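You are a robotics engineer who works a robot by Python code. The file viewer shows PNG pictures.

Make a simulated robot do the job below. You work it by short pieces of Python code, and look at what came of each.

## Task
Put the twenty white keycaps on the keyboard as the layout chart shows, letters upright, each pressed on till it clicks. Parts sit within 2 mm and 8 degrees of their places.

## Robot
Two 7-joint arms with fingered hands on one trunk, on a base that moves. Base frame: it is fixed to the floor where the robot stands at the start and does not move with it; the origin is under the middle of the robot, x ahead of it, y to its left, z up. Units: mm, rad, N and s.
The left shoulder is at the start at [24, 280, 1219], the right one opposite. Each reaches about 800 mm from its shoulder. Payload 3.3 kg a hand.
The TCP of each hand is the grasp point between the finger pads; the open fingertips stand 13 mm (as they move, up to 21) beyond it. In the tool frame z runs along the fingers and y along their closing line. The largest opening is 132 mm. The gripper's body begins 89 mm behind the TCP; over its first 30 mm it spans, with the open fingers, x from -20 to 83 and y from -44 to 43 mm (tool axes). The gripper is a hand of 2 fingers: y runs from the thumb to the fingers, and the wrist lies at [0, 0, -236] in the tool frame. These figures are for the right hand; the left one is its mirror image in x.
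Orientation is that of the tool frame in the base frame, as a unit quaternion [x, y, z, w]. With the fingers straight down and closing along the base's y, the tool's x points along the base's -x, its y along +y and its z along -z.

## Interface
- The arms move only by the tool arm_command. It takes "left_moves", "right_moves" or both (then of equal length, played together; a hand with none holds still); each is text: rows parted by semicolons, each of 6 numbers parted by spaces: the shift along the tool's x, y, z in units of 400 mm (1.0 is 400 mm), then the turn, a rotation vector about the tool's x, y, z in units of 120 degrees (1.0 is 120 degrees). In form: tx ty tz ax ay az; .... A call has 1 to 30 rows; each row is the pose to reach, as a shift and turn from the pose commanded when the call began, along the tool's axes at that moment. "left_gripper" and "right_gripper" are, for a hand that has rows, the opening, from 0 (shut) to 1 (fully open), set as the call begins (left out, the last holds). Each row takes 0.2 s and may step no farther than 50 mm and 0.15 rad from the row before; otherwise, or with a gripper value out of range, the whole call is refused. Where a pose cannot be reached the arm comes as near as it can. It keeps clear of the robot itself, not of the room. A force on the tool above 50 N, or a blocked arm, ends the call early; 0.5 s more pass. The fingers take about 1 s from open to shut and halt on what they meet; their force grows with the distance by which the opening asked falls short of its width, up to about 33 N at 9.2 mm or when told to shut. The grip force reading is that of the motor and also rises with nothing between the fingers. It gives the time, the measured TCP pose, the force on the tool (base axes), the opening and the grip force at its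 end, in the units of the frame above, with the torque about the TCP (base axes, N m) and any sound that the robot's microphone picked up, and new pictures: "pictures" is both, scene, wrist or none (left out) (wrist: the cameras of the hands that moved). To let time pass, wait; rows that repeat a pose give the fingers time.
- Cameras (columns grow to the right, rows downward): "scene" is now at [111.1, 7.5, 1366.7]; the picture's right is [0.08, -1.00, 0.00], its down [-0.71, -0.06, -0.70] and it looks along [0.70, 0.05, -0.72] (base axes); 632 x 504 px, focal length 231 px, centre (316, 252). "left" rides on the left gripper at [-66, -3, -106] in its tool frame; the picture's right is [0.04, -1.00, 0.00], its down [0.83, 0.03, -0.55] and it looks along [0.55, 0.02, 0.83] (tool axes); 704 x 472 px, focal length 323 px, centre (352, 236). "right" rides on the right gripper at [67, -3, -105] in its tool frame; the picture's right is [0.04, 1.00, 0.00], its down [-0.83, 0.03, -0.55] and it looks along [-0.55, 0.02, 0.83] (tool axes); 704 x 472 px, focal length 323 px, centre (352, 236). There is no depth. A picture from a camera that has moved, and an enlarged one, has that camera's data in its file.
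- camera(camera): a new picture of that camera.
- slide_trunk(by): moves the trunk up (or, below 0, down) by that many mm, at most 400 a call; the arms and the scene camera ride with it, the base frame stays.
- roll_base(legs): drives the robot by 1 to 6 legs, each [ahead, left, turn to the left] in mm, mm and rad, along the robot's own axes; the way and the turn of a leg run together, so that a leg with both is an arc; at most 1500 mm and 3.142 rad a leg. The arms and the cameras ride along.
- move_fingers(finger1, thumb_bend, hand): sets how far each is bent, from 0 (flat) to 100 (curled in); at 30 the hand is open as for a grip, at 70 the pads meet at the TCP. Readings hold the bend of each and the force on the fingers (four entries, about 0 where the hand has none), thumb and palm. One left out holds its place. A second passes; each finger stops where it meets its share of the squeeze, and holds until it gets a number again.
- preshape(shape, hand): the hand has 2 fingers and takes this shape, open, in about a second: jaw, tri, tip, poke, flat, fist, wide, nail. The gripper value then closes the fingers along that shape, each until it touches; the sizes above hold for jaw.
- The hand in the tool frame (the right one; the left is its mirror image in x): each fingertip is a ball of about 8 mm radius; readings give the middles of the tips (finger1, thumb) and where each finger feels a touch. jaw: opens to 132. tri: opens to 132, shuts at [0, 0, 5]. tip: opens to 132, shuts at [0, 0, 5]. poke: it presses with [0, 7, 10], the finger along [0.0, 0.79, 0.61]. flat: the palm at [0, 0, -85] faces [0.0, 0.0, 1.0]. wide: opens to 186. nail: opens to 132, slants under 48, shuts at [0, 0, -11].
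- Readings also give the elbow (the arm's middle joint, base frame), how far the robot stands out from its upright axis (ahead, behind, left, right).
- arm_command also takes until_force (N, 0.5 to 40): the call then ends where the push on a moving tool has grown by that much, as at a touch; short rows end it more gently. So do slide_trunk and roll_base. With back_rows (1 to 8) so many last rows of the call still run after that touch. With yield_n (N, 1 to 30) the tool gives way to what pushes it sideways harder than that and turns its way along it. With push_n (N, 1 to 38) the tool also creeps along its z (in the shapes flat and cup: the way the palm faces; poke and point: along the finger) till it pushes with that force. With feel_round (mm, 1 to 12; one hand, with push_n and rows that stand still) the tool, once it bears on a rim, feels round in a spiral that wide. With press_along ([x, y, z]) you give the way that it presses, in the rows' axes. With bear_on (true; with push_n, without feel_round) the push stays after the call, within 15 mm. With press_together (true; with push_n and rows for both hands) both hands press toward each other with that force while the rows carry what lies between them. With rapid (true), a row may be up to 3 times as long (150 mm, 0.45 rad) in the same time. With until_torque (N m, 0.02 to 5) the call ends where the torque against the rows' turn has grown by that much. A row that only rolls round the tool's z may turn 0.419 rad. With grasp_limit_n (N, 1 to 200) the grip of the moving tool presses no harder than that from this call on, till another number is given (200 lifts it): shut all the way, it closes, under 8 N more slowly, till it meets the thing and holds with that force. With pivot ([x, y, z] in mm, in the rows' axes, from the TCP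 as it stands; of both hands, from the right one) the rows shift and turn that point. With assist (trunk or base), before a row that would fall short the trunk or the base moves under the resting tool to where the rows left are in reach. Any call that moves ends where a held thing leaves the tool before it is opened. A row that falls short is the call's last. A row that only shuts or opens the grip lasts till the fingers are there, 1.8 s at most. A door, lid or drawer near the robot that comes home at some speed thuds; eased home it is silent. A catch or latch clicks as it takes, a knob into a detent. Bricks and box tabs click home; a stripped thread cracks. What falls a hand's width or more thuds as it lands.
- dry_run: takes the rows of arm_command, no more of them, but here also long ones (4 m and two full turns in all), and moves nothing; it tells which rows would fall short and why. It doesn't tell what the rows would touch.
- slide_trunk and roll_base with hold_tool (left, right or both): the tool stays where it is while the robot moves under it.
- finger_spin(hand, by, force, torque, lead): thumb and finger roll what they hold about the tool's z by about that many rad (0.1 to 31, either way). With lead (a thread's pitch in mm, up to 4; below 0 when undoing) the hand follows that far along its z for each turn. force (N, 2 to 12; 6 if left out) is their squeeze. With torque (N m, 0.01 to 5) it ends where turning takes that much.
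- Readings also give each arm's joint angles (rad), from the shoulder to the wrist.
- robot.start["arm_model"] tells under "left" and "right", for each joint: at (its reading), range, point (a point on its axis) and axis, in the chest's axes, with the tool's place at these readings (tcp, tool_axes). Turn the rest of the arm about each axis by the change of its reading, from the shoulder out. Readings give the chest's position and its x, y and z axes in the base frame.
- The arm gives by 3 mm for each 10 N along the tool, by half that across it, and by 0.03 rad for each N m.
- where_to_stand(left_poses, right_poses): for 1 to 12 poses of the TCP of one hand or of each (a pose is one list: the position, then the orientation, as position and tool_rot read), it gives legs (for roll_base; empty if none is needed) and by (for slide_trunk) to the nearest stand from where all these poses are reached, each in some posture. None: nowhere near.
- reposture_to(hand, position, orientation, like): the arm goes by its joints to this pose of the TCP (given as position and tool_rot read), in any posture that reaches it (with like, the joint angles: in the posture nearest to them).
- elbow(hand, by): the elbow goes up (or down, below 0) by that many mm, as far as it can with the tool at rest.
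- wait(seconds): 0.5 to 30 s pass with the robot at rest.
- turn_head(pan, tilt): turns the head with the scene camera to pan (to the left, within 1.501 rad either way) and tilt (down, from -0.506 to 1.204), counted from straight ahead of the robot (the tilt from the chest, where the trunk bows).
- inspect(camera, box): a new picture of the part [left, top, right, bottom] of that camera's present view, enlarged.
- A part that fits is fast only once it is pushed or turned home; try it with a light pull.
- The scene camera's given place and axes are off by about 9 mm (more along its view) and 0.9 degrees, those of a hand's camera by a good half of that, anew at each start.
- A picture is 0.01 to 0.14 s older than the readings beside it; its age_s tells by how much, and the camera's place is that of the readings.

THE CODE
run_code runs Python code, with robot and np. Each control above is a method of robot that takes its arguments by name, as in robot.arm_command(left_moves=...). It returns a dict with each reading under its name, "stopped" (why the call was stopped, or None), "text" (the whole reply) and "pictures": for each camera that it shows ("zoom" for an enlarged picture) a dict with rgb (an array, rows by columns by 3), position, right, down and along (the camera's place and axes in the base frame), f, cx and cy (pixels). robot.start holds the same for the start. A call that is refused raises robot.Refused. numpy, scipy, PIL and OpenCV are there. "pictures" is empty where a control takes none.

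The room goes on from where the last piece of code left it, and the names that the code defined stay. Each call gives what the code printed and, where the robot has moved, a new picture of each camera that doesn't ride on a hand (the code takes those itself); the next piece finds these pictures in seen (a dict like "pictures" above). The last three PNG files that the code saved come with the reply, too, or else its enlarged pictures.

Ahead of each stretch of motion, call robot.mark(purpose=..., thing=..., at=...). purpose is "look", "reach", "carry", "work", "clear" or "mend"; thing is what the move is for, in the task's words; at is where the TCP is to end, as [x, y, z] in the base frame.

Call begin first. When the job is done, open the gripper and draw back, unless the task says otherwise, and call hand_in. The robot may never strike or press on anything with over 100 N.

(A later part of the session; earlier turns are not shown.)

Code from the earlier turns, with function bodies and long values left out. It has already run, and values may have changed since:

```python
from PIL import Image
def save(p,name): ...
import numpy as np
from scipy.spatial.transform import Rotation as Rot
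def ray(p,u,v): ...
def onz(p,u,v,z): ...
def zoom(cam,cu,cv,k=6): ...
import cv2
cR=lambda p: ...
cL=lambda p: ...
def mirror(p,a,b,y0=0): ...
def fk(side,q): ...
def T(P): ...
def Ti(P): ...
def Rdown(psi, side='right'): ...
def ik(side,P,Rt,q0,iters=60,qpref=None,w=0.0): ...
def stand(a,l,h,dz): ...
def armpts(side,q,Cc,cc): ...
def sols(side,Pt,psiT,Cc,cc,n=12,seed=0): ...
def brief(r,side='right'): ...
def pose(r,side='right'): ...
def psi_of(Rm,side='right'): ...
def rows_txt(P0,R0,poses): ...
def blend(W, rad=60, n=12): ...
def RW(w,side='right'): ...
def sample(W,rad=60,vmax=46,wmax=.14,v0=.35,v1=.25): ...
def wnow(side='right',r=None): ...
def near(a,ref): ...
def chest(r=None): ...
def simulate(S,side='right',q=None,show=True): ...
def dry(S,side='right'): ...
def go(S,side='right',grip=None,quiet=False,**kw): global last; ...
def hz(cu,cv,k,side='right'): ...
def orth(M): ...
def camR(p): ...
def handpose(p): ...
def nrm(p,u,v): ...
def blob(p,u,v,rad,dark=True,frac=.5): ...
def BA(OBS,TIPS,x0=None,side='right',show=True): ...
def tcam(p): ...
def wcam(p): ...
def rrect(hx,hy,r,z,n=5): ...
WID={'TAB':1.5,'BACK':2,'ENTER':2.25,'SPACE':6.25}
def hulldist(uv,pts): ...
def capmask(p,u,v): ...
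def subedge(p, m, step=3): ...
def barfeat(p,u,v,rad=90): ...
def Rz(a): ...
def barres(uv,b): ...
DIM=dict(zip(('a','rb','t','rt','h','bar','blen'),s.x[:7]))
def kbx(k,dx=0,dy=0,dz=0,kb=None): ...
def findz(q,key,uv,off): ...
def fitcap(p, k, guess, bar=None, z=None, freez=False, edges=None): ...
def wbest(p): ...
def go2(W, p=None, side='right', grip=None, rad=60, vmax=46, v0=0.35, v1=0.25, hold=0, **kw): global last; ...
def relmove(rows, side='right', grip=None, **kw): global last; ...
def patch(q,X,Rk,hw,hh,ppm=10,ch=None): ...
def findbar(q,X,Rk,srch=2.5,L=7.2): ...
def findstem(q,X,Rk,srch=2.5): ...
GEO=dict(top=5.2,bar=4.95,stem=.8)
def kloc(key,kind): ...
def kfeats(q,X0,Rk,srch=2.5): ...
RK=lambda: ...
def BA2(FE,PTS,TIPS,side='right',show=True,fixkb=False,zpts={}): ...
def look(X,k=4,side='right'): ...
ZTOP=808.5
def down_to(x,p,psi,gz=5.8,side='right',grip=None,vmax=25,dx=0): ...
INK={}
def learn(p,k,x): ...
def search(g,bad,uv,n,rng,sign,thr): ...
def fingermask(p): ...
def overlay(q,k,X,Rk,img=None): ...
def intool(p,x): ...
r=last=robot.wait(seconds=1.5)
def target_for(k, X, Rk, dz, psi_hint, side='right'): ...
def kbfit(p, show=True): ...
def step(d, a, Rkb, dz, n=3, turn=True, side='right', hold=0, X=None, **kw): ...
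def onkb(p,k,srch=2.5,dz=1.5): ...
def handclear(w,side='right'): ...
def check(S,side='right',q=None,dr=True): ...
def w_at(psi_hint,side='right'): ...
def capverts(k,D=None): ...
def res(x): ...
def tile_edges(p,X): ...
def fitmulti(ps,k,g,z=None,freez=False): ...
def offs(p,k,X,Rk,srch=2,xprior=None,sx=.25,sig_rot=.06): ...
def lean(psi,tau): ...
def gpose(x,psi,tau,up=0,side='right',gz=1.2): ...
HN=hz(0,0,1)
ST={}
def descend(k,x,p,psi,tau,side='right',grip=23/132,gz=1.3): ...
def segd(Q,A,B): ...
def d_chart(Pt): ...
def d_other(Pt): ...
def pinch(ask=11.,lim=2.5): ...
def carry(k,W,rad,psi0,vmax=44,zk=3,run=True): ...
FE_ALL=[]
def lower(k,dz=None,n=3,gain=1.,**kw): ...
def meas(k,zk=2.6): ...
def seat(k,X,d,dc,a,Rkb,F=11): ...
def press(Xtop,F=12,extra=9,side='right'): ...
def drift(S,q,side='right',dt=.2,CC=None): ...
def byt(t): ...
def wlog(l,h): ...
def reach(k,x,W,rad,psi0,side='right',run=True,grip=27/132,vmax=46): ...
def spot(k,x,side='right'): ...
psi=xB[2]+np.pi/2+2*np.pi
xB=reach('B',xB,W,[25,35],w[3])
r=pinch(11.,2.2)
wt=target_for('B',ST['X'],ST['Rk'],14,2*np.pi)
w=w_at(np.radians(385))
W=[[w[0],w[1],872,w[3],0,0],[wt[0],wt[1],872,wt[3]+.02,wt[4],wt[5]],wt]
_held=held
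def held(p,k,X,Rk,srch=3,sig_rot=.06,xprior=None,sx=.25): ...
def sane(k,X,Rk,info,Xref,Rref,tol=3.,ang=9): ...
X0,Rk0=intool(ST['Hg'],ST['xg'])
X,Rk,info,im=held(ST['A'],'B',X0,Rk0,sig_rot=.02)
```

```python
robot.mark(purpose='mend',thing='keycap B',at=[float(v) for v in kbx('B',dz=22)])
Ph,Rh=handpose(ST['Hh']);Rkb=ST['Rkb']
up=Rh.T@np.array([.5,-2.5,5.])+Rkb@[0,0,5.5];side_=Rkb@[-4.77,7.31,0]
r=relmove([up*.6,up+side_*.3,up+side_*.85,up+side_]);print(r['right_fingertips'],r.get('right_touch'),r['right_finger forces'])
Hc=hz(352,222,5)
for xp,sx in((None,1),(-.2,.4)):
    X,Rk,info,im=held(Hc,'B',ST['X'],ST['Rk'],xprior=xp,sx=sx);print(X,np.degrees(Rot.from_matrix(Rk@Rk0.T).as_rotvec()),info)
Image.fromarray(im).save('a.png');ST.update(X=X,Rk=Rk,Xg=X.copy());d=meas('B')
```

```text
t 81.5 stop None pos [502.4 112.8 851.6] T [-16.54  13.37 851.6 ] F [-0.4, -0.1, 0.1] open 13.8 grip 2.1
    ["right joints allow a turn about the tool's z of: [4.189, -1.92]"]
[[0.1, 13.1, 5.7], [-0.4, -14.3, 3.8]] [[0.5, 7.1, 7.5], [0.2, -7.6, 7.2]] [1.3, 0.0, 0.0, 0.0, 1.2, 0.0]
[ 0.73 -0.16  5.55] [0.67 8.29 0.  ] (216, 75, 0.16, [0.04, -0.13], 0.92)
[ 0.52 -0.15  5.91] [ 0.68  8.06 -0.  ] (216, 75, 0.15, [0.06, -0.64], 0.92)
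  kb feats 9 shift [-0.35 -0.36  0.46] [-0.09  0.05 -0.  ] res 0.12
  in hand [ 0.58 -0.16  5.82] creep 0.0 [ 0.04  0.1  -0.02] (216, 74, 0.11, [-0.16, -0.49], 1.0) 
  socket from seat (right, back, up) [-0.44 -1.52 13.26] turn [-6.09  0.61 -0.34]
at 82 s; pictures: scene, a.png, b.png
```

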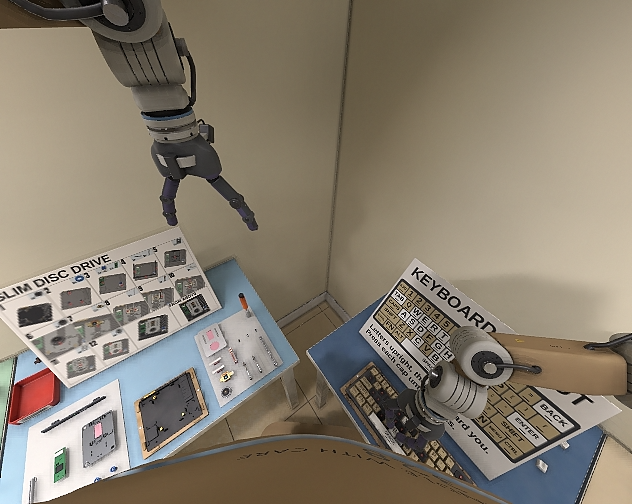

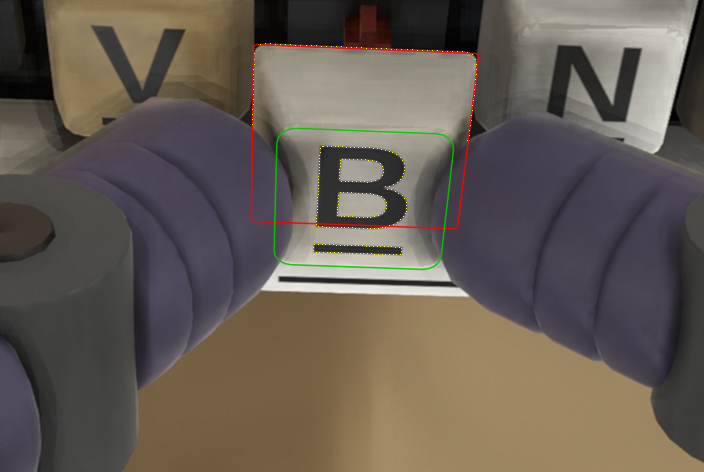

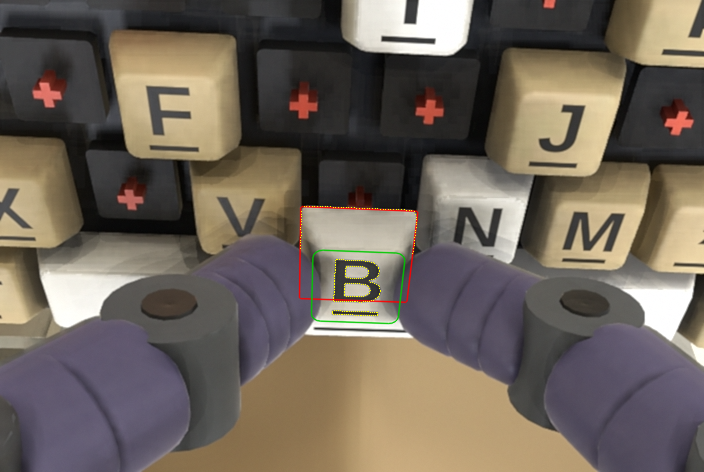

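```python
def nail_gap():
    # height of the lowest nail corner over the neighbours' tops
    side=ST['side'];Rkb=ST['Rkb'];sock=ST['X']+ST['Rk']@[0,0,-DIM['h']];tz=[t[2] for t in last[side+'_fingertips']]
    c=np.array([[sx*5,sy*15,max(np.mean(tz),4.6)+9.2] for sx in(1,-1) for sy in(1,-1)]);return ((c-sock)@Rkb[:,2]).min()
def lower(k,dz=None,n=3,gain=1.,pitch=True,clear=.5,**kw):
    side=ST['side'];d,a,Rkb=ST['d'],ST['a'],ST['Rkb'];piv=ST['X']+ST['Rk']@[0,0,-DIM['h']+2.5]
    rv=Rkb@(-np.array([0,0,a[2]]));py=(Rkb@(-a))[1]
    if pitch and abs(py)>2:rv[1]+=py
    if dz is None:
        Rr=Rot.from_rotvec(np.radians(rv)).as_matrix();ST['Rkb']=Rr.T@Rkb;dz=8.2-nail_gap()+clear;ST['Rkb']=Rkb
    t=Rkb@(np.array([0,0,dz])-d*[gain,gain,1]);fr=[1.] if n==1 else [.7,1] if n==2 else list(np.sin(np.linspace(0,np.pi/2,n+1)[1:]))
    tz=Rkb[:,2]*(t@Rkb[:,2]);txy=t-tz;rows=[np.r_[txy*min(1,f*1.5)+tz*f,rv*min(1,f*1.5)] for f in fr]
    print('  aim dz',round(dz,1),'shift',t,'turn',rv)
    r=relmove(rows,side=side,pivot=[float(v) for v in piv],**kw);print('  tips',r[side+'_fingertips'],r.get(side+'_touch'),r[side+'_finger forces']);return meas(k)
d=lower('B',clear=1.2)
```

```text
aim dz 9.9 shift [2.04 0.42 2.92] turn [-0.08  6.08 -0.33]
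t 82.4 stop None pos [501.4 111.6 848.2] T [-17.41  12.08 848.2 ] F [-0.1, 0.5, -0.4] open 13.8 grip 2.4
    ["right joints allow a turn about the tool's z of: [4.014, -2.094]"]
  tips [[0.1, 13.1, 5.7], [-0.4, -14.3, 3.8]] [[1.4, 7.6, 6.6], [0.5, -6.9, 7.2]] [1.4, 0.0, 0.0, 0.0, 1.3, 0.0]
  kb feats 8 shift [-0.23  0.13  0.51] [-0.07  0.02 -0.05] res 0.13
  in hand [ 0.62 -0.15  5.78] creep 0.03 [0.  0.1 0. ] (216, 92, 0.11, [-0.17, -0.39], 1.0) 
  socket from seat (right, back, up) [ 0.78 -0.77  9.3 ] turn [0.07 0.55 0.1 ]
at 82 s; pictures: scene, b.png
```

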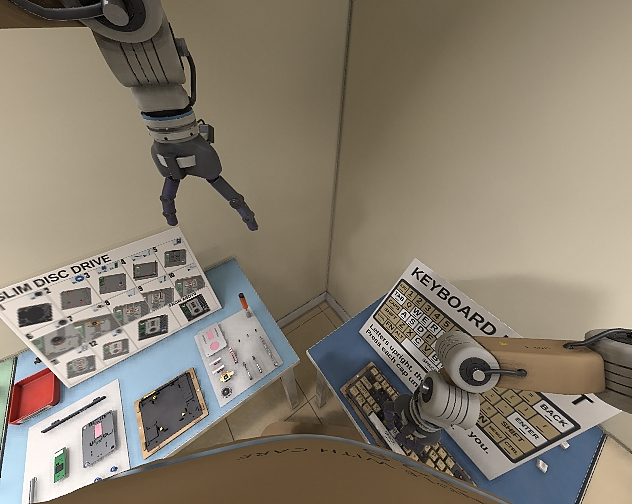

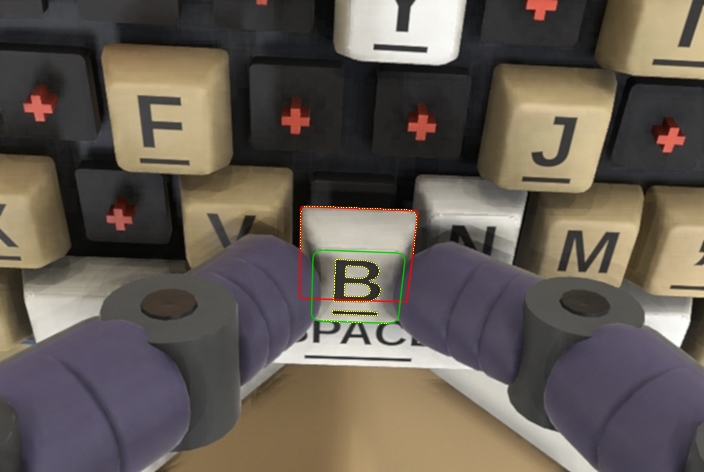

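```python
def release(k,ask=17):
    side=ST['side'];r=relmove([[0,0,0]],side=side,grip=ask/132)
    Hh=hz(352,190,3 if k not in WID else 2.6,side);out=onkb(Hh,k,dz=.9,srch=3.5);Image.fromarray(out[-1]).save('a.png');ST['on']=out;return out
def finish(k,ask=17):
    X,Rk,d,dc,a,Rkb,Xk,im=release(k,ask);seat(k,X,d,dc,a,Rkb)
d=lower('B',n=1,clear=.3)
if np.abs(d[:2]).max()<.65:finish('B')
```

```text
aim dz 9.1 shift [ 0.81 -0.8   0.14] turn [0.01 0.   0.1 ]
t 82.8 stop None pos [502.3 112.8 848.5] T [-16.64  13.36 848.5 ] F [0.0, -0.6, 4.4] open 13.8 grip 2.4
    ["right joints allow a turn about the tool's z of: [4.014, -2.094]"]
  tips [[0.1, 13.1, 5.7], [-0.4, -14.3, 3.8]] [[2.8, 10.0, 11.7], [3.2, -11.9, 10.4]] [4.2, 0.1, 0.1, 0.0, 2.7, 0.0]
  kb feats 8 shift [-0.55 -0.31  0.17] [-0.02  0.02 -0.12] res 0.11
  in hand [ 0.62 -0.15  5.78] creep -0.01 [-0.06 -0.01  0.01] (216, 93, 0.11, [-0.17, -0.41], 1.0) 
  socket from seat (right, back, up) [ 0.39 -0.43  8.98] turn [-0.04  0.47  0.16]
t 83.9 stop None pos [502.5 112.7 848.6] T [-16.43  13.28 848.6 ] F [-0.1, 0.7, 1.2] open 16.8 grip 0.1
    ["right joints allow a turn about the tool's z of: [4.014, -2.094]"]
  kb feats 6 shift [-0.76 -0.14  0.22] [ 0.02 -0.04 -0.03] res 0.09
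  in tool [ 1.3  -0.23  8.58] (216, 119, 0.13, [-0.16, 0.01], 0.9) | top from seat [0.37 0.28 6.18] if centred [0.39 0.03 5.84] turn [1.08 0.64 0.22]
Traceback (most recent call last):
  File "code72", line 8, in <module>
    if np.abs(d[:2]).max()<.65:finish('B')
                               ~~~~~~^^^^^
  File "code72", line 6, in finish
    X,Rk,d,dc,a,Rkb,Xk,im=release(k,ask);seat(k,X,d,dc,a,Rkb)
                                         ~~~~^^^^^^^^^^^^^^^^
  File "code65", line 3, in seat
    side=ST['side'];assert np.abs(dc[:2]).max()<.8 and dc[2]<2.2 and np.abs(a).max()<4,'not on its stem'
                           ^^^^^^^^^^^^^^^^^^^^^^^^^^^^^^^^^^^^^^^^^^^^^^^^^^^^^^^^^^^
AssertionError: not on its stem
at 84 s; pictures: scene, b.png, a.png
```

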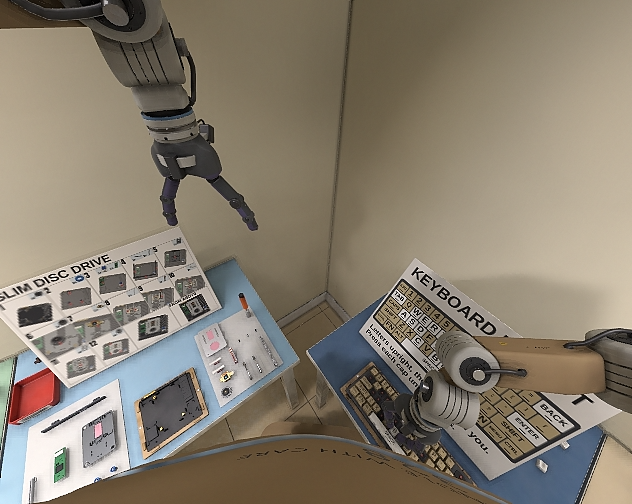

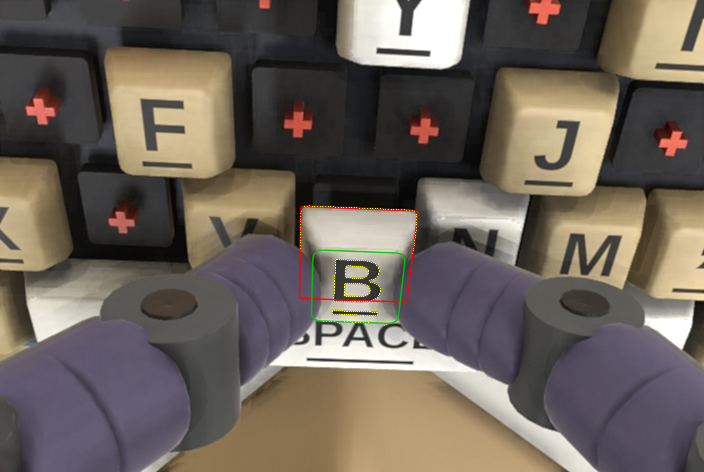

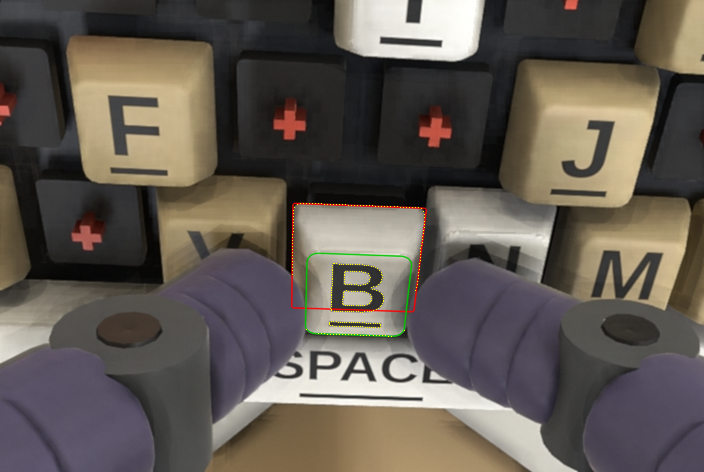

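```python
print(last['right_fingertips'],last.get('right_touch'),last['right_finger forces'])
finish('B',21)
```

```text
[[0.9, 13.9, 5.1], [0.8, -16.1, 4.5]] [None, [5.2, -16.9, 14.0]] [0.1, 0.0, 0.0, 0.1, 0.9, 0.0]
t 84.5 stop None pos [502.4 112.5 848.5] T [-16.51  13.07 848.5 ] F [-0.5, 0.0, 0.7] open 21.4 grip 0.0
    ["right joints allow a turn about the tool's z of: [4.014, -2.094]"]
  kb feats 6 shift [-0.77 -0.13  0.17] [-0.   -0.03 -0.04] res 0.11
  in tool [ 2.83 -0.88 11.75] (216, 140, 0.09, [-0.16, -0.27], 0.99) | top from seat [-0.13  1.25  2.72] if centred [-0.06 -0.    0.98] turn [ 0.41 -0.17 -0.6 ]
t 85.2 stop None pos [505.5 114.3 849.1] T [-13.6   15.17 849.1 ] F [0.2, 1.3, -0.1] open 20.7 grip 0.1
    ["right joints allow a turn about the tool's z of: [4.014, -2.094]"]
t 87.5 stop stopped in row 6 (right hand): the force on the tool changed by as much as was asked; the commanded pose now lies on the row's line, as far along as the tool got pos [505.3 112.1 846.1] T [-13.58  12.96 846.1 ] F [0.2, -3.1, 0.7] open 1.5 grip 14.9
    ["right joints allow a turn about the tool's z of: [4.014, -2.094]", 'heard: snap', "stopped in row 6 (right hand): the force on the tool changed by as much as was asked; the commanded pose now lies on the row's line, as far along as the tool got"]
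  CLICK B 4
at 88 s; pictures: scene, a.png
```

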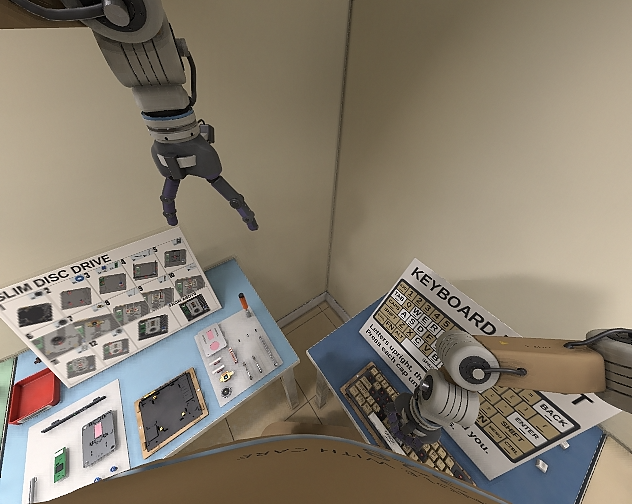

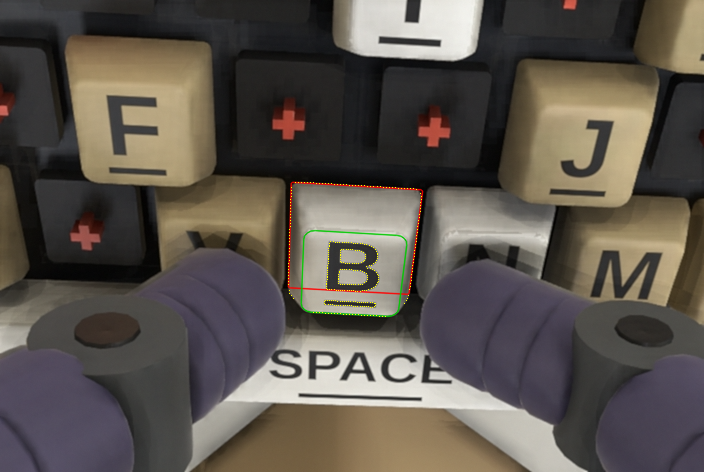

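```python
def pinch(ask=11.,lim=2.2):
    side,k=ST['side'],ST['k']
    r=relmove([[0,0,0]],side=side,grip=ask/132,grasp_limit_n=lim);print('  tips',r[side+'_fingertips'],r.get(side+'_touch'),r[side+'_finger forces'])
    A1=look(ST['xg'][[0,1,3]],5 if k not in WID else 4,side);X,Rk,info,im=held(A1,k,ST['X'],ST['Rk'],sig_rot=.02);print('  in hand',X,np.degrees(Rot.from_matrix(Rk@ST['Rk'].T).as_rotvec()),info);Image.fromarray(im).save('b.png')
    sane(k,X,Rk,info,ST['X'],ST['Rk'],2.5,5)
    ST.update(X=X,Rk=Rk,Xg=X.copy(),A=A1);f=r[side+'_finger forces']
    assert min(f[0],f[4])>.7 and 4.3<X[2]<7 and all(t is not None and t[2]<9.5 for t in r[side+'_touch']),'poor pinch'
    return r
def meas(k,zk=2.6):
    side=ST['side'];Hh=hz(352,195,zk,side);Xk,Rkb,F=kbfit(Hh);Xo,Ro=ST['X'],ST['Rk']
    Hc=hz(352,222,5 if k not in WID else 3.6,side);X,Rk,info,im2=held(Hc,k,Xo,Ro,srch=3,xprior=ST['Xg'][0],sx=.3)
    sock=X+Rk@[0,0,-DIM['h']];d=Rkb.T@(sock-Xk)-kloc(k,'c')-[0,0,GEO['top']-DIM['h']];a=np.degrees(Rot.from_matrix(Rkb.T@Rk).as_rotvec())
    d=d+np.r_[(Rkb.T@Rk@[0,0,2.5])[:2],0]
    print('  in hand',X,'creep',round((X-Xo)@[.85,0,.52]/.52,2),np.degrees(Rot.from_matrix(Rk@Ro.T).as_rotvec()),info,'\n  from seat (right, back, up)',d,'turn',a)
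    Image.fromarray(overlay(tcam(Hh),k,X,Rk)).save('b.png');sane(k,X,Rk,info,Xo,Ro,4,15);assert len(F)>=4
    ST.update(X=X,Rk=Rk,d=d,a=a,Rkb=Rkb,Hh=Hh);FE_ALL.append((side,Hh,F));return d
PS_=onz(wcam(HN),243,133,ZTOP);xS=np.r_[PS_[:2],np.radians(-90),ZTOP];psi=2*np.pi;w=w_at(psi)
W=[[w[0],w[1],885,w[3],0,0],[*Ti([30,-245,885]),psi,0,0],[*Ti([215,-240,880]),psi,0,0],gpose(xS,psi,0,30)]
xS=reach('S',xS,W,[25,70,35],psi)
rel=descend('S',xS,ST['H'],psi,0,gz=1.1)
```

```text
rows 13 hand to chart 8 at 9 to wall 113 | sim q [ 0.56  1.48 -1.62  1.79 -0.53 -0.27 -2.21] elbow [ 200.37 -334.17 1322.05] min clear 14 max err 0.0
    every row is in reach
t 90.7 stop None pos [ 714.3 -152.8  843.7] T [ 220.63 -229.93  843.7 ] F [0.0, 0.6, 0.8] open 28.1 grip 0.1
    ["right joints allow a turn about the tool's z of: [5.061, -0.698]"]
    n 13 err [ 0.36  0.27 -1.  ] [-0.34  0.12  0.23] q [ 0.68  1.49 -1.76  1.79 -0.51 -0.26 -2.2 ] elbow [ 200.08 -332.47 1322.8 ]
  cap [ 714.45 -153.73   -1.55  809.57] -88.9 rms 0.52
t 92.0 stop None pos [ 712.5 -154.1  817.3] T [ 218.96 -231.41  817.3 ] F [-0.1, 0.1, -0.1] open 22.3 grip 0.0
    ["right joints allow a turn about the tool's z of: [5.236, -0.698]"]
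    n 4 err [-1.95 -0.37  1.63] [-0.1   0.23  0.  ] q [ 0.63  1.41 -1.78  1.7  -0.42 -0.25 -2.23] elbow [ 206.54 -320.57 1304.3 ]
  ball middle over cap top (cap axes) [-0.03 -1.48  2.17] rms 0.44 z 810.1 tips [[0.0, 19.1, 4.9], [-0.2, -20.4, 5.6]] [0.0, 0.1, 0.0, 0.1, 0.0, 0.1]
at 92 s; pictures: scene, c.png, a.png
```

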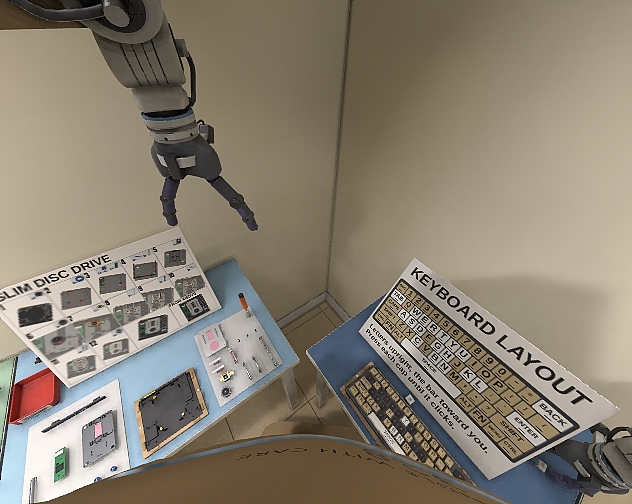

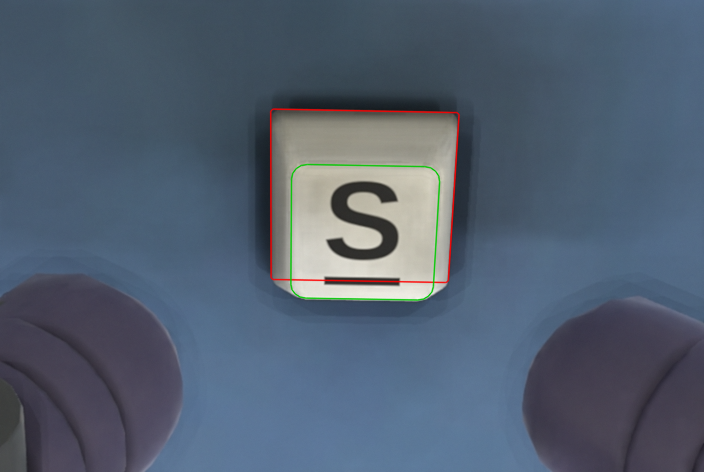

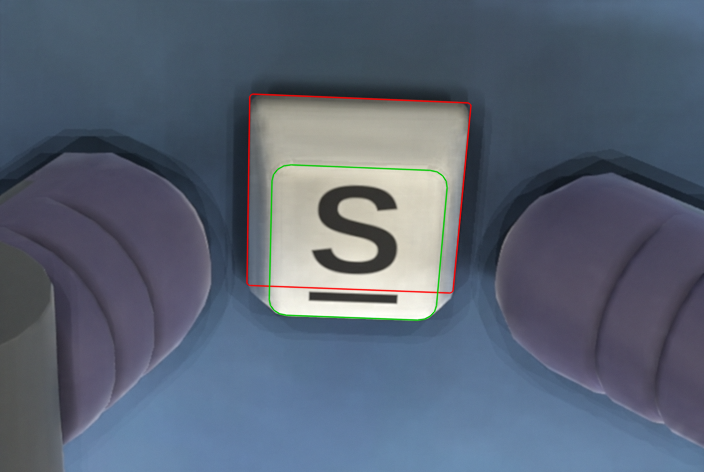

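```python
def fitz(p,k,x):
    xs,_,_=fitcap(p,k,x[:3],freez=True);z=.7*808.5+.3*(xs[3]-.6);x2,rms,im=fitcap(p,k,xs[:3],z=z);return np.r_[x2,z],xs,rms,im
def at_grasp(k,x,side):
    Hg=look(x[[0,1,3]],5 if k not in WID else 3.6,side);xg,xs,rms,im=fitz(Hg,k,x);X,Rk=intool(Hg,xg);learn(Hg,k,xs)
    rel=Rk.T@(np.array([0,0,5.])-X);f=last[side+'_finger forces'];print('  ball middle over cap top',rel,'in tool',X,'rms',round(rms,2),'z by size',round(xs[3],1),'tips',last[side+'_fingertips'],f)
    Image.fromarray(im).save('a.png');Xs,_=intool(Hg,xs);ST.update(k=k,X=Xs,Rk=Rk,Hg=Hg,xg=xs,rel=rel,side=side,Xe=X);return rel
def trim(k,gz=.85):
    side=ST['side'];X=ST['Xe'];f=last[side+'_finger forces'];dz=ST['rel'][2]-gz;press_=f[0]+f[4]
    if press_>1.2:dz=-(.25+.14*press_)
    elif dz<.55:dz=0
    if dz or abs(X[0])>1.6:
        relmove([[X[0] if abs(X[0])>.6 else 0,X[1] if abs(X[1])>1 else 0,dz]],side=side);at_grasp(k,ST['xg'],side);return True
    return False
def spot(k,x,side='right'):
    H=look(x[[0,1,3]],5 if k not in WID else 3.6,side);x,xs,rms,im=fitz(H,k,x);print('  cap',x,round(np.degrees(x[2]),1),'z by size',round(xs[3],1),'rms',round(rms,2));Image.fromarray(im).save('c.png');ST.update(H=H,x=x)
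    assert abs(xs[3]-809)<3 and rms<1.5,'bad cap fit'
    return x
def descend(k,x,p,psi,tau=0,side='right',grip=23/132,gz=.85):
    psi=x[2]+np.pi/2*np.round((psi-x[2])/(np.pi/2));ST.update(psi=psi,tau=tau)
    r=go2([gpose(x,psi,tau,side=side,gz=gz)],p=p,side=side,grip=grip,vmax=22,v0=.6,v1=.15);return at_grasp(k,x,side)
def check(S,side='right',q=None,dr=True,need=6):
    hc=np.array([handclear(w,side) for w in S]);print('rows',len(S),'hand to chart',round(hc[:,0].min()),'at',hc[:,0].argmin(),'to wall',round(hc[:,1].min()),end=' | ')
    Cc,cc=chest();qq=np.array(last[side+'_joint angles']) if q is None else q;mn=1e9;me=0
    for w in S:
        qq,e=ik(side,Cc.T@(w[:3]-cc),Cc.T@RW(w,side),qq);A,r_,Wp=armpts(side,qq,Cc,cc);mn=min(mn,(np.minimum(np.minimum(d_chart(A),d_other(A)),423-A[:,0])-r_).min());me=max(me,e)
    print('sim q',qq,'elbow',T(Wp[3]),'arm clear',round(mn),'max err',round(me,1));ok=hc.min()>=need and mn>=need and len(S)<=30
    if dr and q is None:t=dry(S,side)['text'].split('\n')[0];print('   ',t);ok=ok and t.startswith('every')
    ST['ok']=ok;return qq
def reach(k,x,W,rad,psi0,side='right',run=True,grip=27/132,vmax=46,need=6):
    w=w_at(psi0,side);check(sample([w]+list(W),rad=rad,vmax=vmax),side,need=need)
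    if not run:return
    assert ST['ok'],'path not ok'
    robot.mark(purpose='reach',thing='keycap '+k,at=[float(x[0]),float(x[1]),814.])
    r=go2(W,p=hz(0,0,1,side),side=side,grip=grip,rad=rad,psi0=psi0,vmax=vmax,grasp_limit_n=15);assert not r['stopped']
    return spot(k,x,side)
def carry(k,W,rad,psi0,vmax=44,run=True,need=6):
    side=ST['side'];w=w_at(psi0,side);S=sample([w]+list(W),rad=rad,vmax=vmax);check(S,side,need=need)
    if not run:return
    assert ST['ok'] and W[-1][2]>848 and np.abs(W[-1][4:]).max()<.2,'path not ok'
    robot.mark(purpose='carry',thing='keycap '+k,at=[float(v) for v in kbx(k,dz=19)])
    r=go2(W,p=ST['A'],side=side,rad=rad,vmax=vmax,psi0=psi0);print('  tips',r[side+'_fingertips'],r.get(side+'_touch'),r[side+'_finger forces']);assert not r['stopped']
    return meas(k)
at_grasp('S',xS,'right');trim('S')
```

```text
ball middle over cap top [-0.13 -0.89  3.48] in tool [0.89 0.14 8.48] rms 0.73 z by size 810.1 tips [[0.0, 19.1, 4.9], [-0.2, -20.4, 5.6]] [0.0, 0.1, 0.0, 0.1, 0.0, 0.1]
t 92.5 stop None pos [ 715.2 -154.   814.1] T [ 221.64 -231.04  814.1 ] F [-0.1, 0.1, 2.5] open 23.0 grip 0.1
    ["right joints allow a turn about the tool's z of: [5.236, -0.698]"]
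  ball middle over cap top [ 0.67 -0.66  0.98] in tool [ 0.66 -0.67  5.98] rms 0.59 z by size 809.4 tips [[0.0, 19.1, 4.9], [-0.2, -20.4, 5.6]] [1.3, 0.0, 0.1, 0.1, 0.1, 0.0]
at 92 s; pictures: scene, a.png
```

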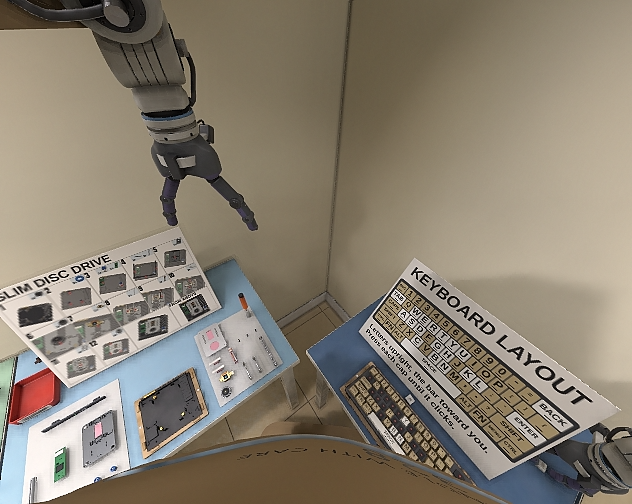

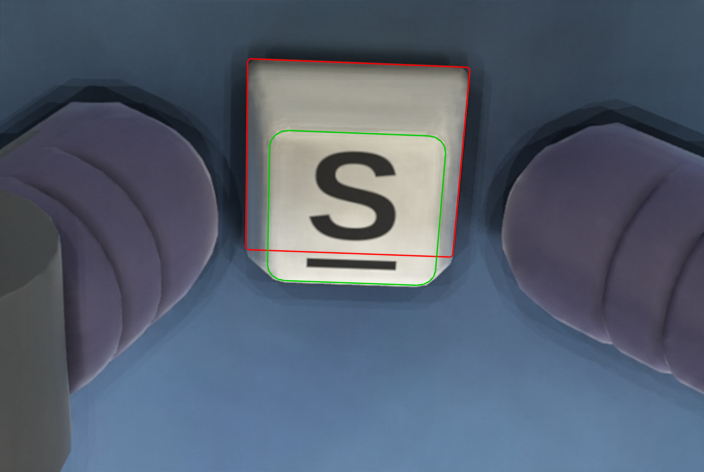

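```python
for k_ in('a','t','m'):DIM[k_]+=.06
ZTOP=808.2
def fitz(p,k,x):
    xs,_,_=fitcap(p,k,x[:3],freez=True);z=.7*ZTOP+.3*xs[3];x2,rms,im=fitcap(p,k,xs[:3],z=z);return np.r_[x2,z],xs,rms,im
def at_grasp(k,x,side):
    Hg=look(x[[0,1,3]],5 if k not in WID else 3.6,side);xg,xs,rms,im=fitz(Hg,k,x);X,Rk=intool(Hg,xg)
    xl=xs.copy();o=wcam(Hg)['position'];xl[[0,1,3]]=o+(xs[[0,1,3]]-o)*(xg[3]-o[2])/(xs[3]-o[2]);learn(Hg,k,xl);X,Rk=intool(Hg,xl)
    rel=Rk.T@(np.array([0,0,5.])-X);f=last[side+'_finger forces'];print('  ball middle over cap top',rel,'in tool',X,'rms',round(rms,2),'z by size',round(xs[3],1),'tips',last[side+'_fingertips'],f)
    Image.fromarray(im).save('a.png');ST.update(k=k,X=X,Rk=Rk,Hg=Hg,xg=xl,rel=rel,side=side,Xe=X);return rel
at_grasp('S',xS,'right')
r=pinch()
wt=target_for('S',ST['X'],ST['Rk'],14,2*np.pi);w=w_at(2*np.pi)
W=[[*Ti([215,-243,862]),w[3],0,0],[*Ti([50,-243,872]),w[3],0,0],[wt[0],wt[1],872,wt[3],wt[4],wt[5]],wt]
d=carry('S',W,[25,70,25],w[3])
```

```text
ball middle over cap top [ 0.71 -0.48  1.22] in tool [ 0.47 -0.71  6.22] rms 0.59 z by size 808.7 tips [[0.0, 19.1, 4.9], [-0.2, -20.4, 5.6]] [1.3, 0.0, 0.1, 0.1, 0.1, 0.0]
t 93.2 stop None pos [ 714.  -155.6  815. ] T [ 220.61 -232.75  815.  ] F [0.2, -0.7, 1.2] open 14.7 grip 1.5
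    ["right joints allow a turn about the tool's z of: [5.236, -0.698]"]
  tips [[-0.1, 13.4, 5.1], [-0.1, -13.9, 4.0]] [[-0.1, 10.4, 12.8], [-0.7, -7.5, 5.9]] [2.3, 0.0, 0.1, 0.1, 0.6, 0.1]
  in hand [0.26 0.47 5.9 ] [ 0.63 -0.08 -1.79] (185, 101, 0.19, [-0.03, -0.31], 0.99)
Traceback (most recent call last):
  File "code76", line 12, in <module>
    r=pinch()
  File "code74", line 8, in pinch
    assert min(f[0],f[4])>.7 and 4.3<X[2]<7 and all(t is not None and t[2]<9.5 for t in r[side+'_touch']),'poor pinch'
           ^^^^^^^^^^^^^^^^^^^^^^^^^^^^^^^^^^^^^^^^^^^^^^^^^^^^^^^^^^^^^^^^^^^^^^^^^^^^^^^^^^^^^^^^^^^^^^
AssertionError: poor pinch
at 93 s; pictures: scene, a.png, b.png
```

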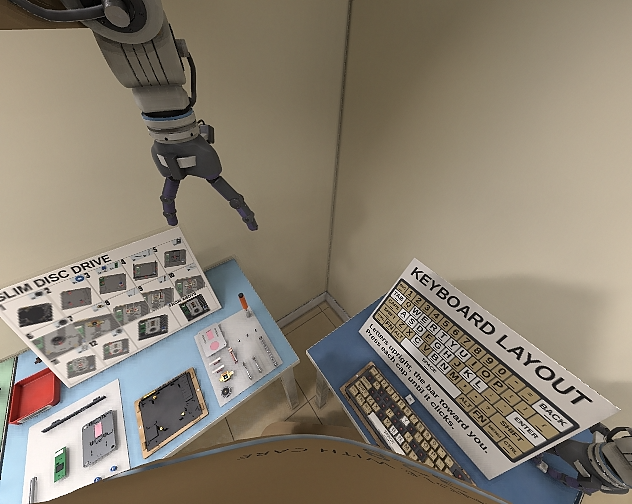

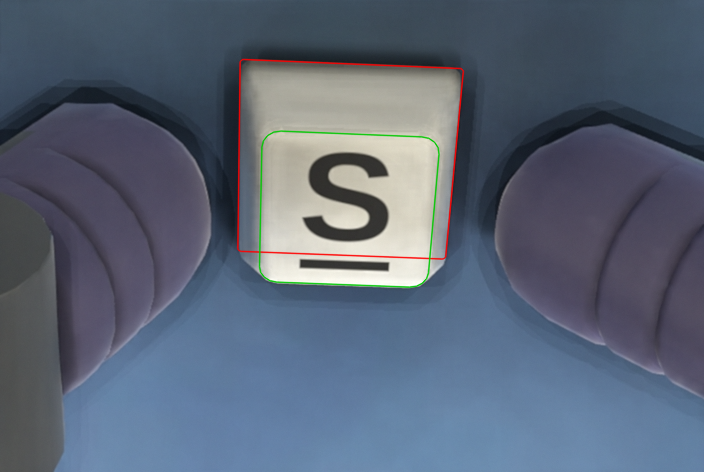

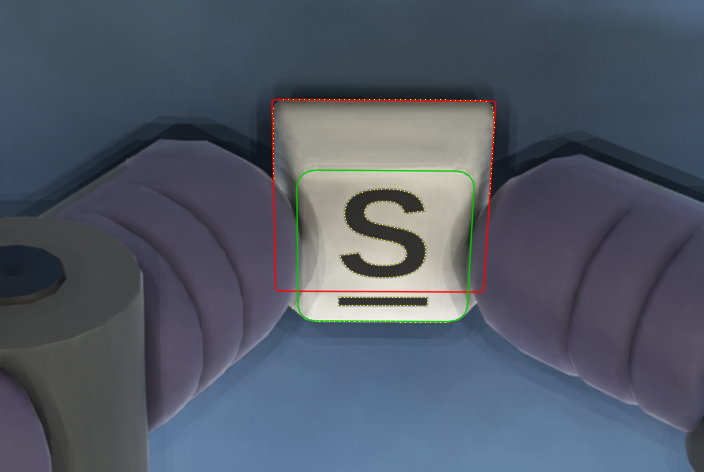

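```python
def pinch(ask=11.,lim=2.2,rows=None):
    side,k=ST['side'],ST['k']
    r=relmove(rows or [[0,0,0]],side=side,grip=ask/132,grasp_limit_n=lim);print('  tips',r[side+'_fingertips'],r.get(side+'_touch'),r[side+'_finger forces'])
    def good(r):
        f=r[side+'_finger forces'];return min(f[0],f[4])>.8 and all(t is not None and t[2]<9.5 for t in r.get(side+'_touch',[None]))
    if not good(r):
        f=r[side+'_finger forces'];r=relmove([[0,0,-.7]]*2,side=side);print('  tips',r[side+'_fingertips'],r.get(side+'_touch'),r[side+'_finger forces'])
    A1=hz(352,222,5 if k not in WID else 3.6,side);X,Rk,info,im=held(A1,k,ST['X'],ST['Rk'],sig_rot=.02);print('  in hand',X,np.degrees(Rot.from_matrix(Rk@ST['Rk'].T).as_rotvec()),info);Image.fromarray(im).save('b.png')
    sane(k,X,Rk,info,ST['X'],ST['Rk'],2.5,6)
    Xg=X.copy();Xg[0]=(X[0]+ST['X'][0])/2;ST.update(X=X,Rk=Rk,Xg=Xg,A=A1)
    assert good(r) and 4.3<X[2]<7.2,'poor pinch'
    return r
r=pinch(rows=[[0,0,-.8]]*2)
wt=target_for('S',ST['X'],ST['Rk'],14,2*np.pi);w=w_at(2*np.pi)
W=[[*Ti([215,-243,862]),w[3],0,0],[*Ti([50,-243,872]),w[3],0,0],[wt[0],wt[1],872,wt[3],wt[4],wt[5]],wt]
d=carry('S',W,[25,70,25],w[3])
```

```text
t 93.7 stop None pos [ 713.9 -155.3  815.4] T [ 220.48 -232.46  815.4 ] F [0.2, -0.5, 0.2] open 12.6 grip 1.8
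    ["right joints allow a turn about the tool's z of: [5.236, -0.698]"]
  tips [[-0.1, 13.4, 5.1], [-0.8, -13.8, 3.4]] [[-0.2, 7.0, 6.6], [0.0, -7.7, 7.0]] [1.3, 0.0, 0.0, 0.0, 1.3, 0.0]
  in hand [0.25 0.17 6.37] [-0.61  0.05  0.39] (185, 96, 0.19, [-0.01, -0.37], 1.0)
rows 15 hand to chart 11 at 2 to wall 115 | sim q [ 0.97  0.33 -1.73  1.77 -1.32 -0.63 -0.84] elbow [ 162.63  -35.87 1202.93] arm clear 19 max err 0.0
    every row is in reach
t 94.8 stop stopped in row 4 (right hand): the held thing left the tool; the commanded pose is now the measured one pos [ 706.4 -161.9  848.6] T [ 213.67 -239.77  848.6 ] F [0.3, -0.3, 0.6] open 10.7 grip 0.1
    ["right joints allow a turn about the tool's z of: [5.236, -0.698]", 'stopped in row 4 (right hand): the held thing left the tool; the commanded pose is now the measured one']
    n 15 err [ 178.82 -339.72   -5.08] [ 7.73 -0.37  0.33] q [ 0.65  1.53 -1.75  1.84 -0.48 -0.28 -2.23] elbow [ 194.82 -340.13 1334.2 ]
  tips [[0.1, 13.1, 5.2], [0.4, -13.8, 5.2]] None [0.0, 0.1, 0.0, 0.1, 0.0, 0.1]
Traceback (most recent call last):
  File "code77", line 17, in <module>
    d=carry('S',W,[25,70,25],w[3])
  File "code75", line 42, in carry
    r=go2(W,p=ST['A'],side=side,rad=rad,vmax=vmax,psi0=psi0);print('  tips',r[side+'_fingertips'],r.get(side+'_touch'),r[side+'_finger forces']);assert not r['stopped']
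                                                                                                                                                        ^^^^^^^^^^^^^^^^
AssertionError
at 95 s; pictures: scene, b.png
```

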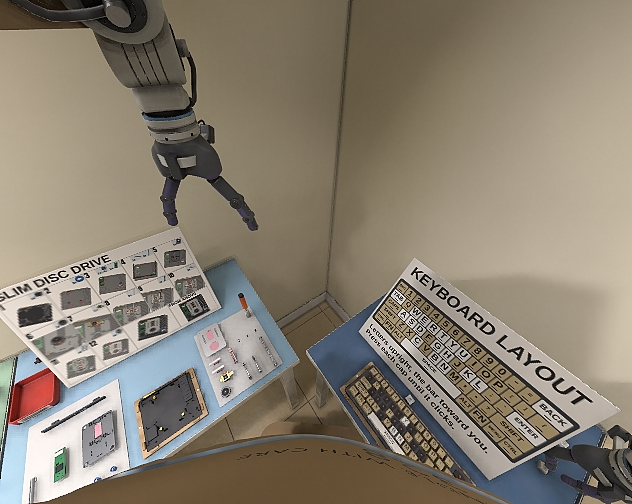

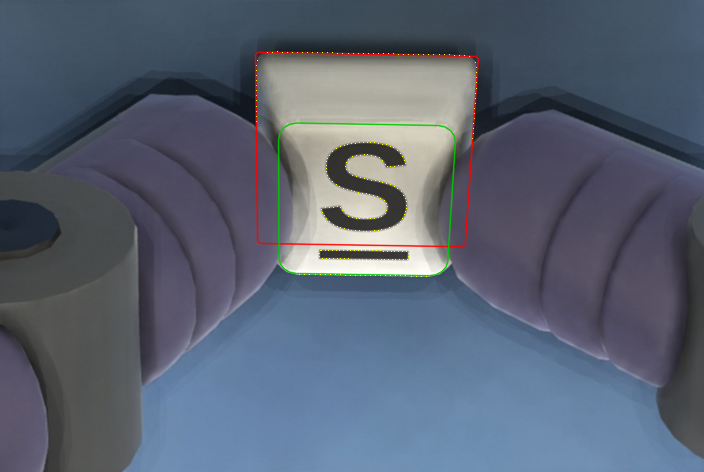

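```python
H=hz(0,0,1);save(H,'a.png');save(zoom('scene',555,465,6),'b.png')
print(last['text'])
```

```text
time: 94.8
left_position: [391.1, 557.9, 1248.9]
left_tool_rot: [-0.379, 0.925, 0.0, -0.002]
left_ft_force: [-0.4, 0.2, 0.5]
left_ft_torque: [0.0, -0.01, -0.01]
left_opening: 131.8
left_finger_force: 0.1
left_shape: jaw
left_bend: [30.0, 30.0]
left_finger forces: [0.0, 0.0, 0.0, 0.1, 0.0, 0.0]
left_fingertips: [[-0.3, 73.8, 5.2], [-0.3, -75.5, 4.8]]
left_joint angles: [2.278, 0.349, -1.986, 1.543, -1.459, 0.66, -2.053]
left_elbow: [177.1, 540.8, 1542.9]
right_position: [706.4, -161.9, 848.6]
right_tool_rot: [1.0, 0.008, -0.002, 0.001]
right_ft_force: [0.3, -0.3, 0.6]
right_ft_torque: [0.01, 0.05, 0.03]
right_opening: 10.7
right_finger_force: 0.1
right_shape: jaw
right_bend: [67.0, 67.0]
right_finger forces: [0.0, 0.1, 0.0, 0.1, 0.0, 0.1]
right_fingertips: [[0.1, 13.1, 5.2], [0.4, -13.8, 5.2]]
right_joint angles: [0.646, 1.527, -1.751, 1.843, -0.485, -0.281, -2.229]
right_elbow: [677.7, -259.9, 1334.2]
right joints allow a turn about the tool's z of: [5.236, -0.698]
trunk travel left (down, up): [-649.0, 112.0]
robot x, y, heading: [249.2, 117.5, 0.776]
stands out: [500.0, 289.0, 424.0, 630.0]
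chest position: [256.6, 119.1, 1367.1]
chest axes: [[0.7133, 0.7009, -0.0051], [-0.7009, 0.7133, 0.002], [0.0051, 0.0021, 1.0]]
head pan, tilt: [0.079, 0.796]
stopped in row 4 (right hand): the held thing left the tool; the commanded pose is now the measured one
at 95 s; pictures: a.png, b.png
```

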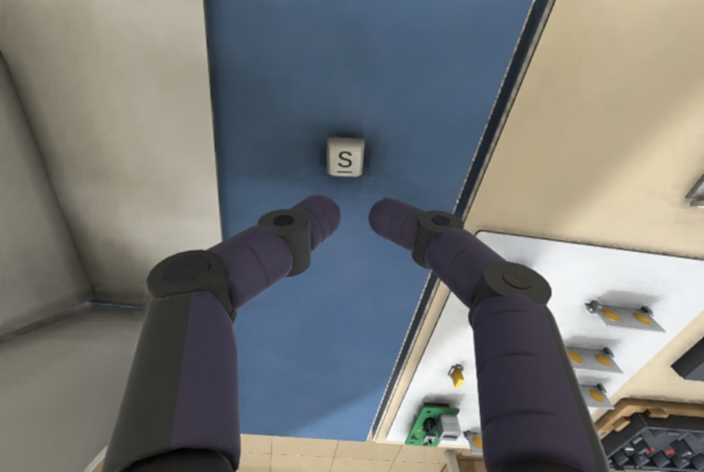

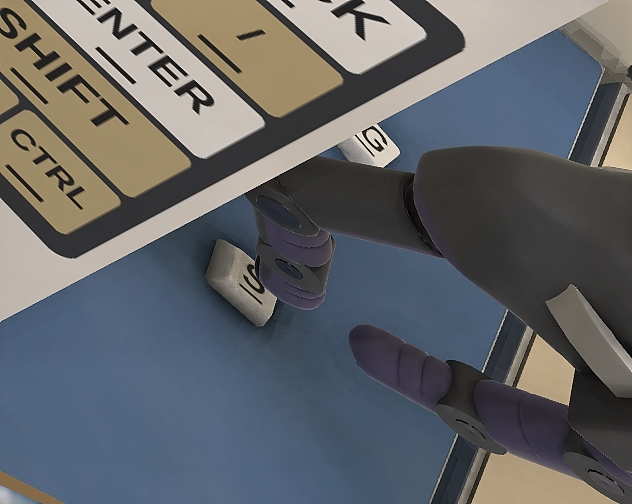

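```python
x_=spot('S',ST['xg']);print('moved by',x_-ST['xg'])
robot.mark(purpose='mend',thing='keycap S',at=[float(x_[0]),float(x_[1]),812.])
r=last=robot.preshape(shape='nail',hand='right');brief(r);print(r['right_fingertips'])
r=go2([gpose(x_,x_[2]+2.5*np.pi,0,14)],p=hz(0,0,1),grip=28/132,vmax=12,grasp_limit_n=15,hold=2);print(r['right_fingertips'],r['right_bend'])
H=hz(352,240,2.5);save(H,'a.png');save(zoom('scene',555,465,6),'b.png')
```

```text
cap [ 714.65 -156.95   -1.56  807.91] -89.5 z by size 807.2 rms 0.48
moved by [-0.18 -3.52 -0.01 -0.44]
t 95.7 stop None pos [ 705.  -161.9  850. ] T [ 212.27 -239.91  850.  ] F [0.0, 0.1, 0.7] open 123.2 grip 0.2
[[0.1, 69.5, 7.3], [0.9, -70.4, 5.8]]
t 97.6 stop None pos [ 716.4 -157.7  827.4] T [ 223.2 -234.6  827.4] F [0.0, 0.5, -0.5] open 41.6 grip 0.0
    ["right joints allow a turn about the tool's z of: [5.236, -0.698]"]
    n 7 err [ 1.75 -0.75 -0.71] [-0.11  0.12 -0.23] q [ 0.62  1.45 -1.75  1.73 -0.45 -0.24 -2.23] elbow [ 201.91 -328.57 1314.4 ]
[[0.7, 22.1, -10.8], [0.4, -29.9, -11.7]] [66.0, 40.0]
at 98 s; pictures: scene, c.png, a.png, b.png
```

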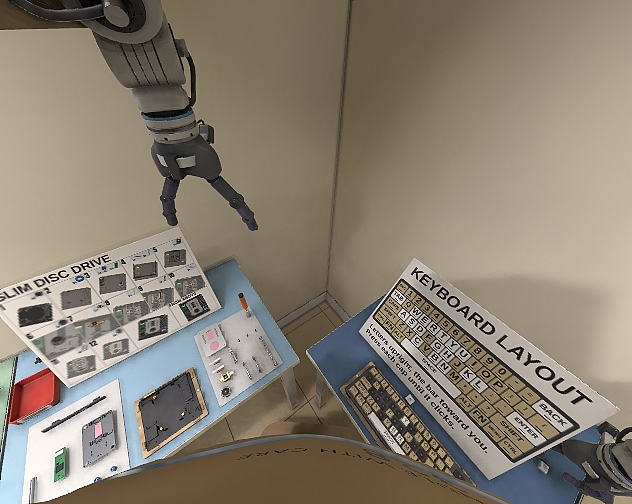

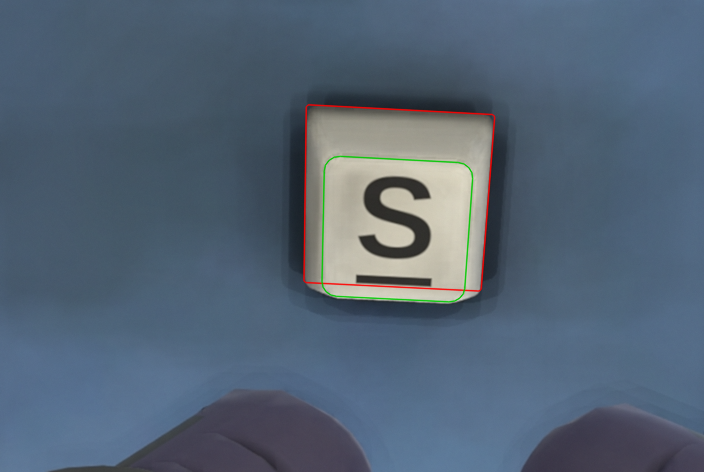

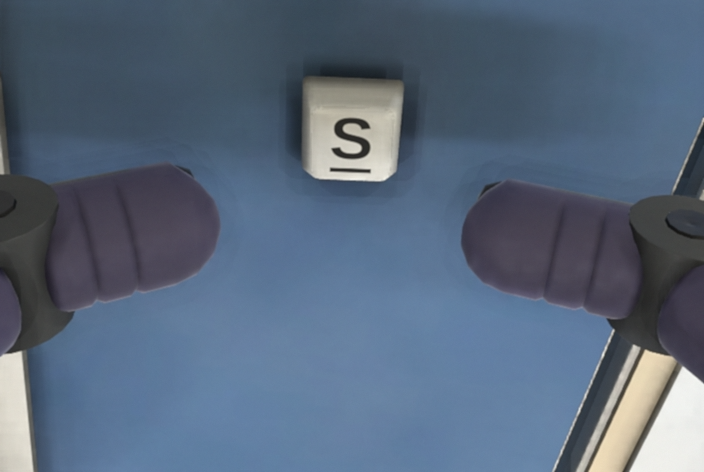

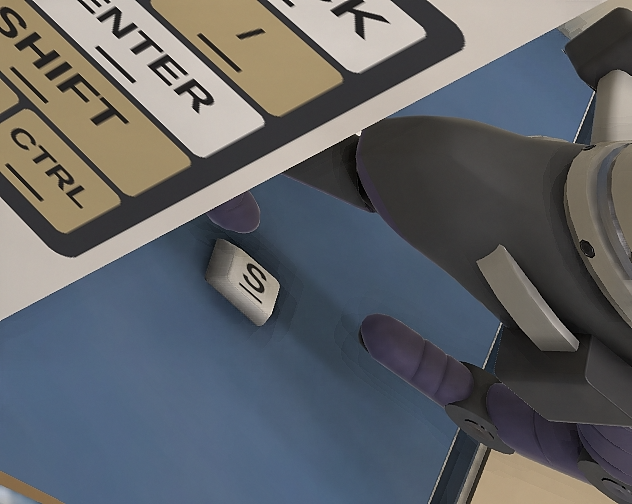

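```python
q=tcam(H)
for (u,v) in((193,174),(481,192)):
    for x0 in(4,5):o,d_=ray(q,u,v);print((o+d_*(x0-o[0])/d_[0]))
for (u,v) in((220,226),(461,238)):o,d_=ray(q,u,v);print('front',(o+d_*(0-o[0])/d_[0]))
x_=spot('S',x_);wg=gpose(x_,x_[2]+2.5*np.pi,0);wg[2]=802.;wg[:3]+=RW(wg)@[0,1.5,0]
r=go2([wg],p=ST['H'],vmax=15,v0=.6,v1=.3);print(r['right_fingertips'],r['right_bend'],r['right_finger forces'])
H=hz(352,255,3.2);save(H,'a.png')
```

```text
[  4.   -24.67  -2.06]
[  5.   -24.35  -3.77]
[ 4.   17.87 -4.19]
[ 5.   17.5  -5.87]
front [  0.   -19.9   -9.63]
front [  0.    14.63 -10.55]
  cap [ 714.18 -156.8    -1.56  808.18] -89.6 z by size 808.1 rms 0.58
t 98.9 stop None pos [ 715.3 -159.   801.2] T [ 222.24 -236.    801.2 ] F [-0.2, 0.4, 0.7] open 29.6 grip 0.0
    ["right joints allow a turn about the tool's z of: [5.236, -0.698]"]
    n 4 err [ 1.11 -0.7  -0.8 ] [-0.05 -0.12  0.34] q [ 0.59  1.37 -1.77  1.63 -0.4  -0.22 -2.24] elbow [ 201.57 -316.14 1291.7 ]
[[0.7, 22.1, -10.8], [-0.1, -23.6, -11.1]] [66.0, 51.0] [0.1, 0.1, 0.0, 0.1, 0.0, 0.0]
at 99 s; pictures: scene, c.png, a.png
```

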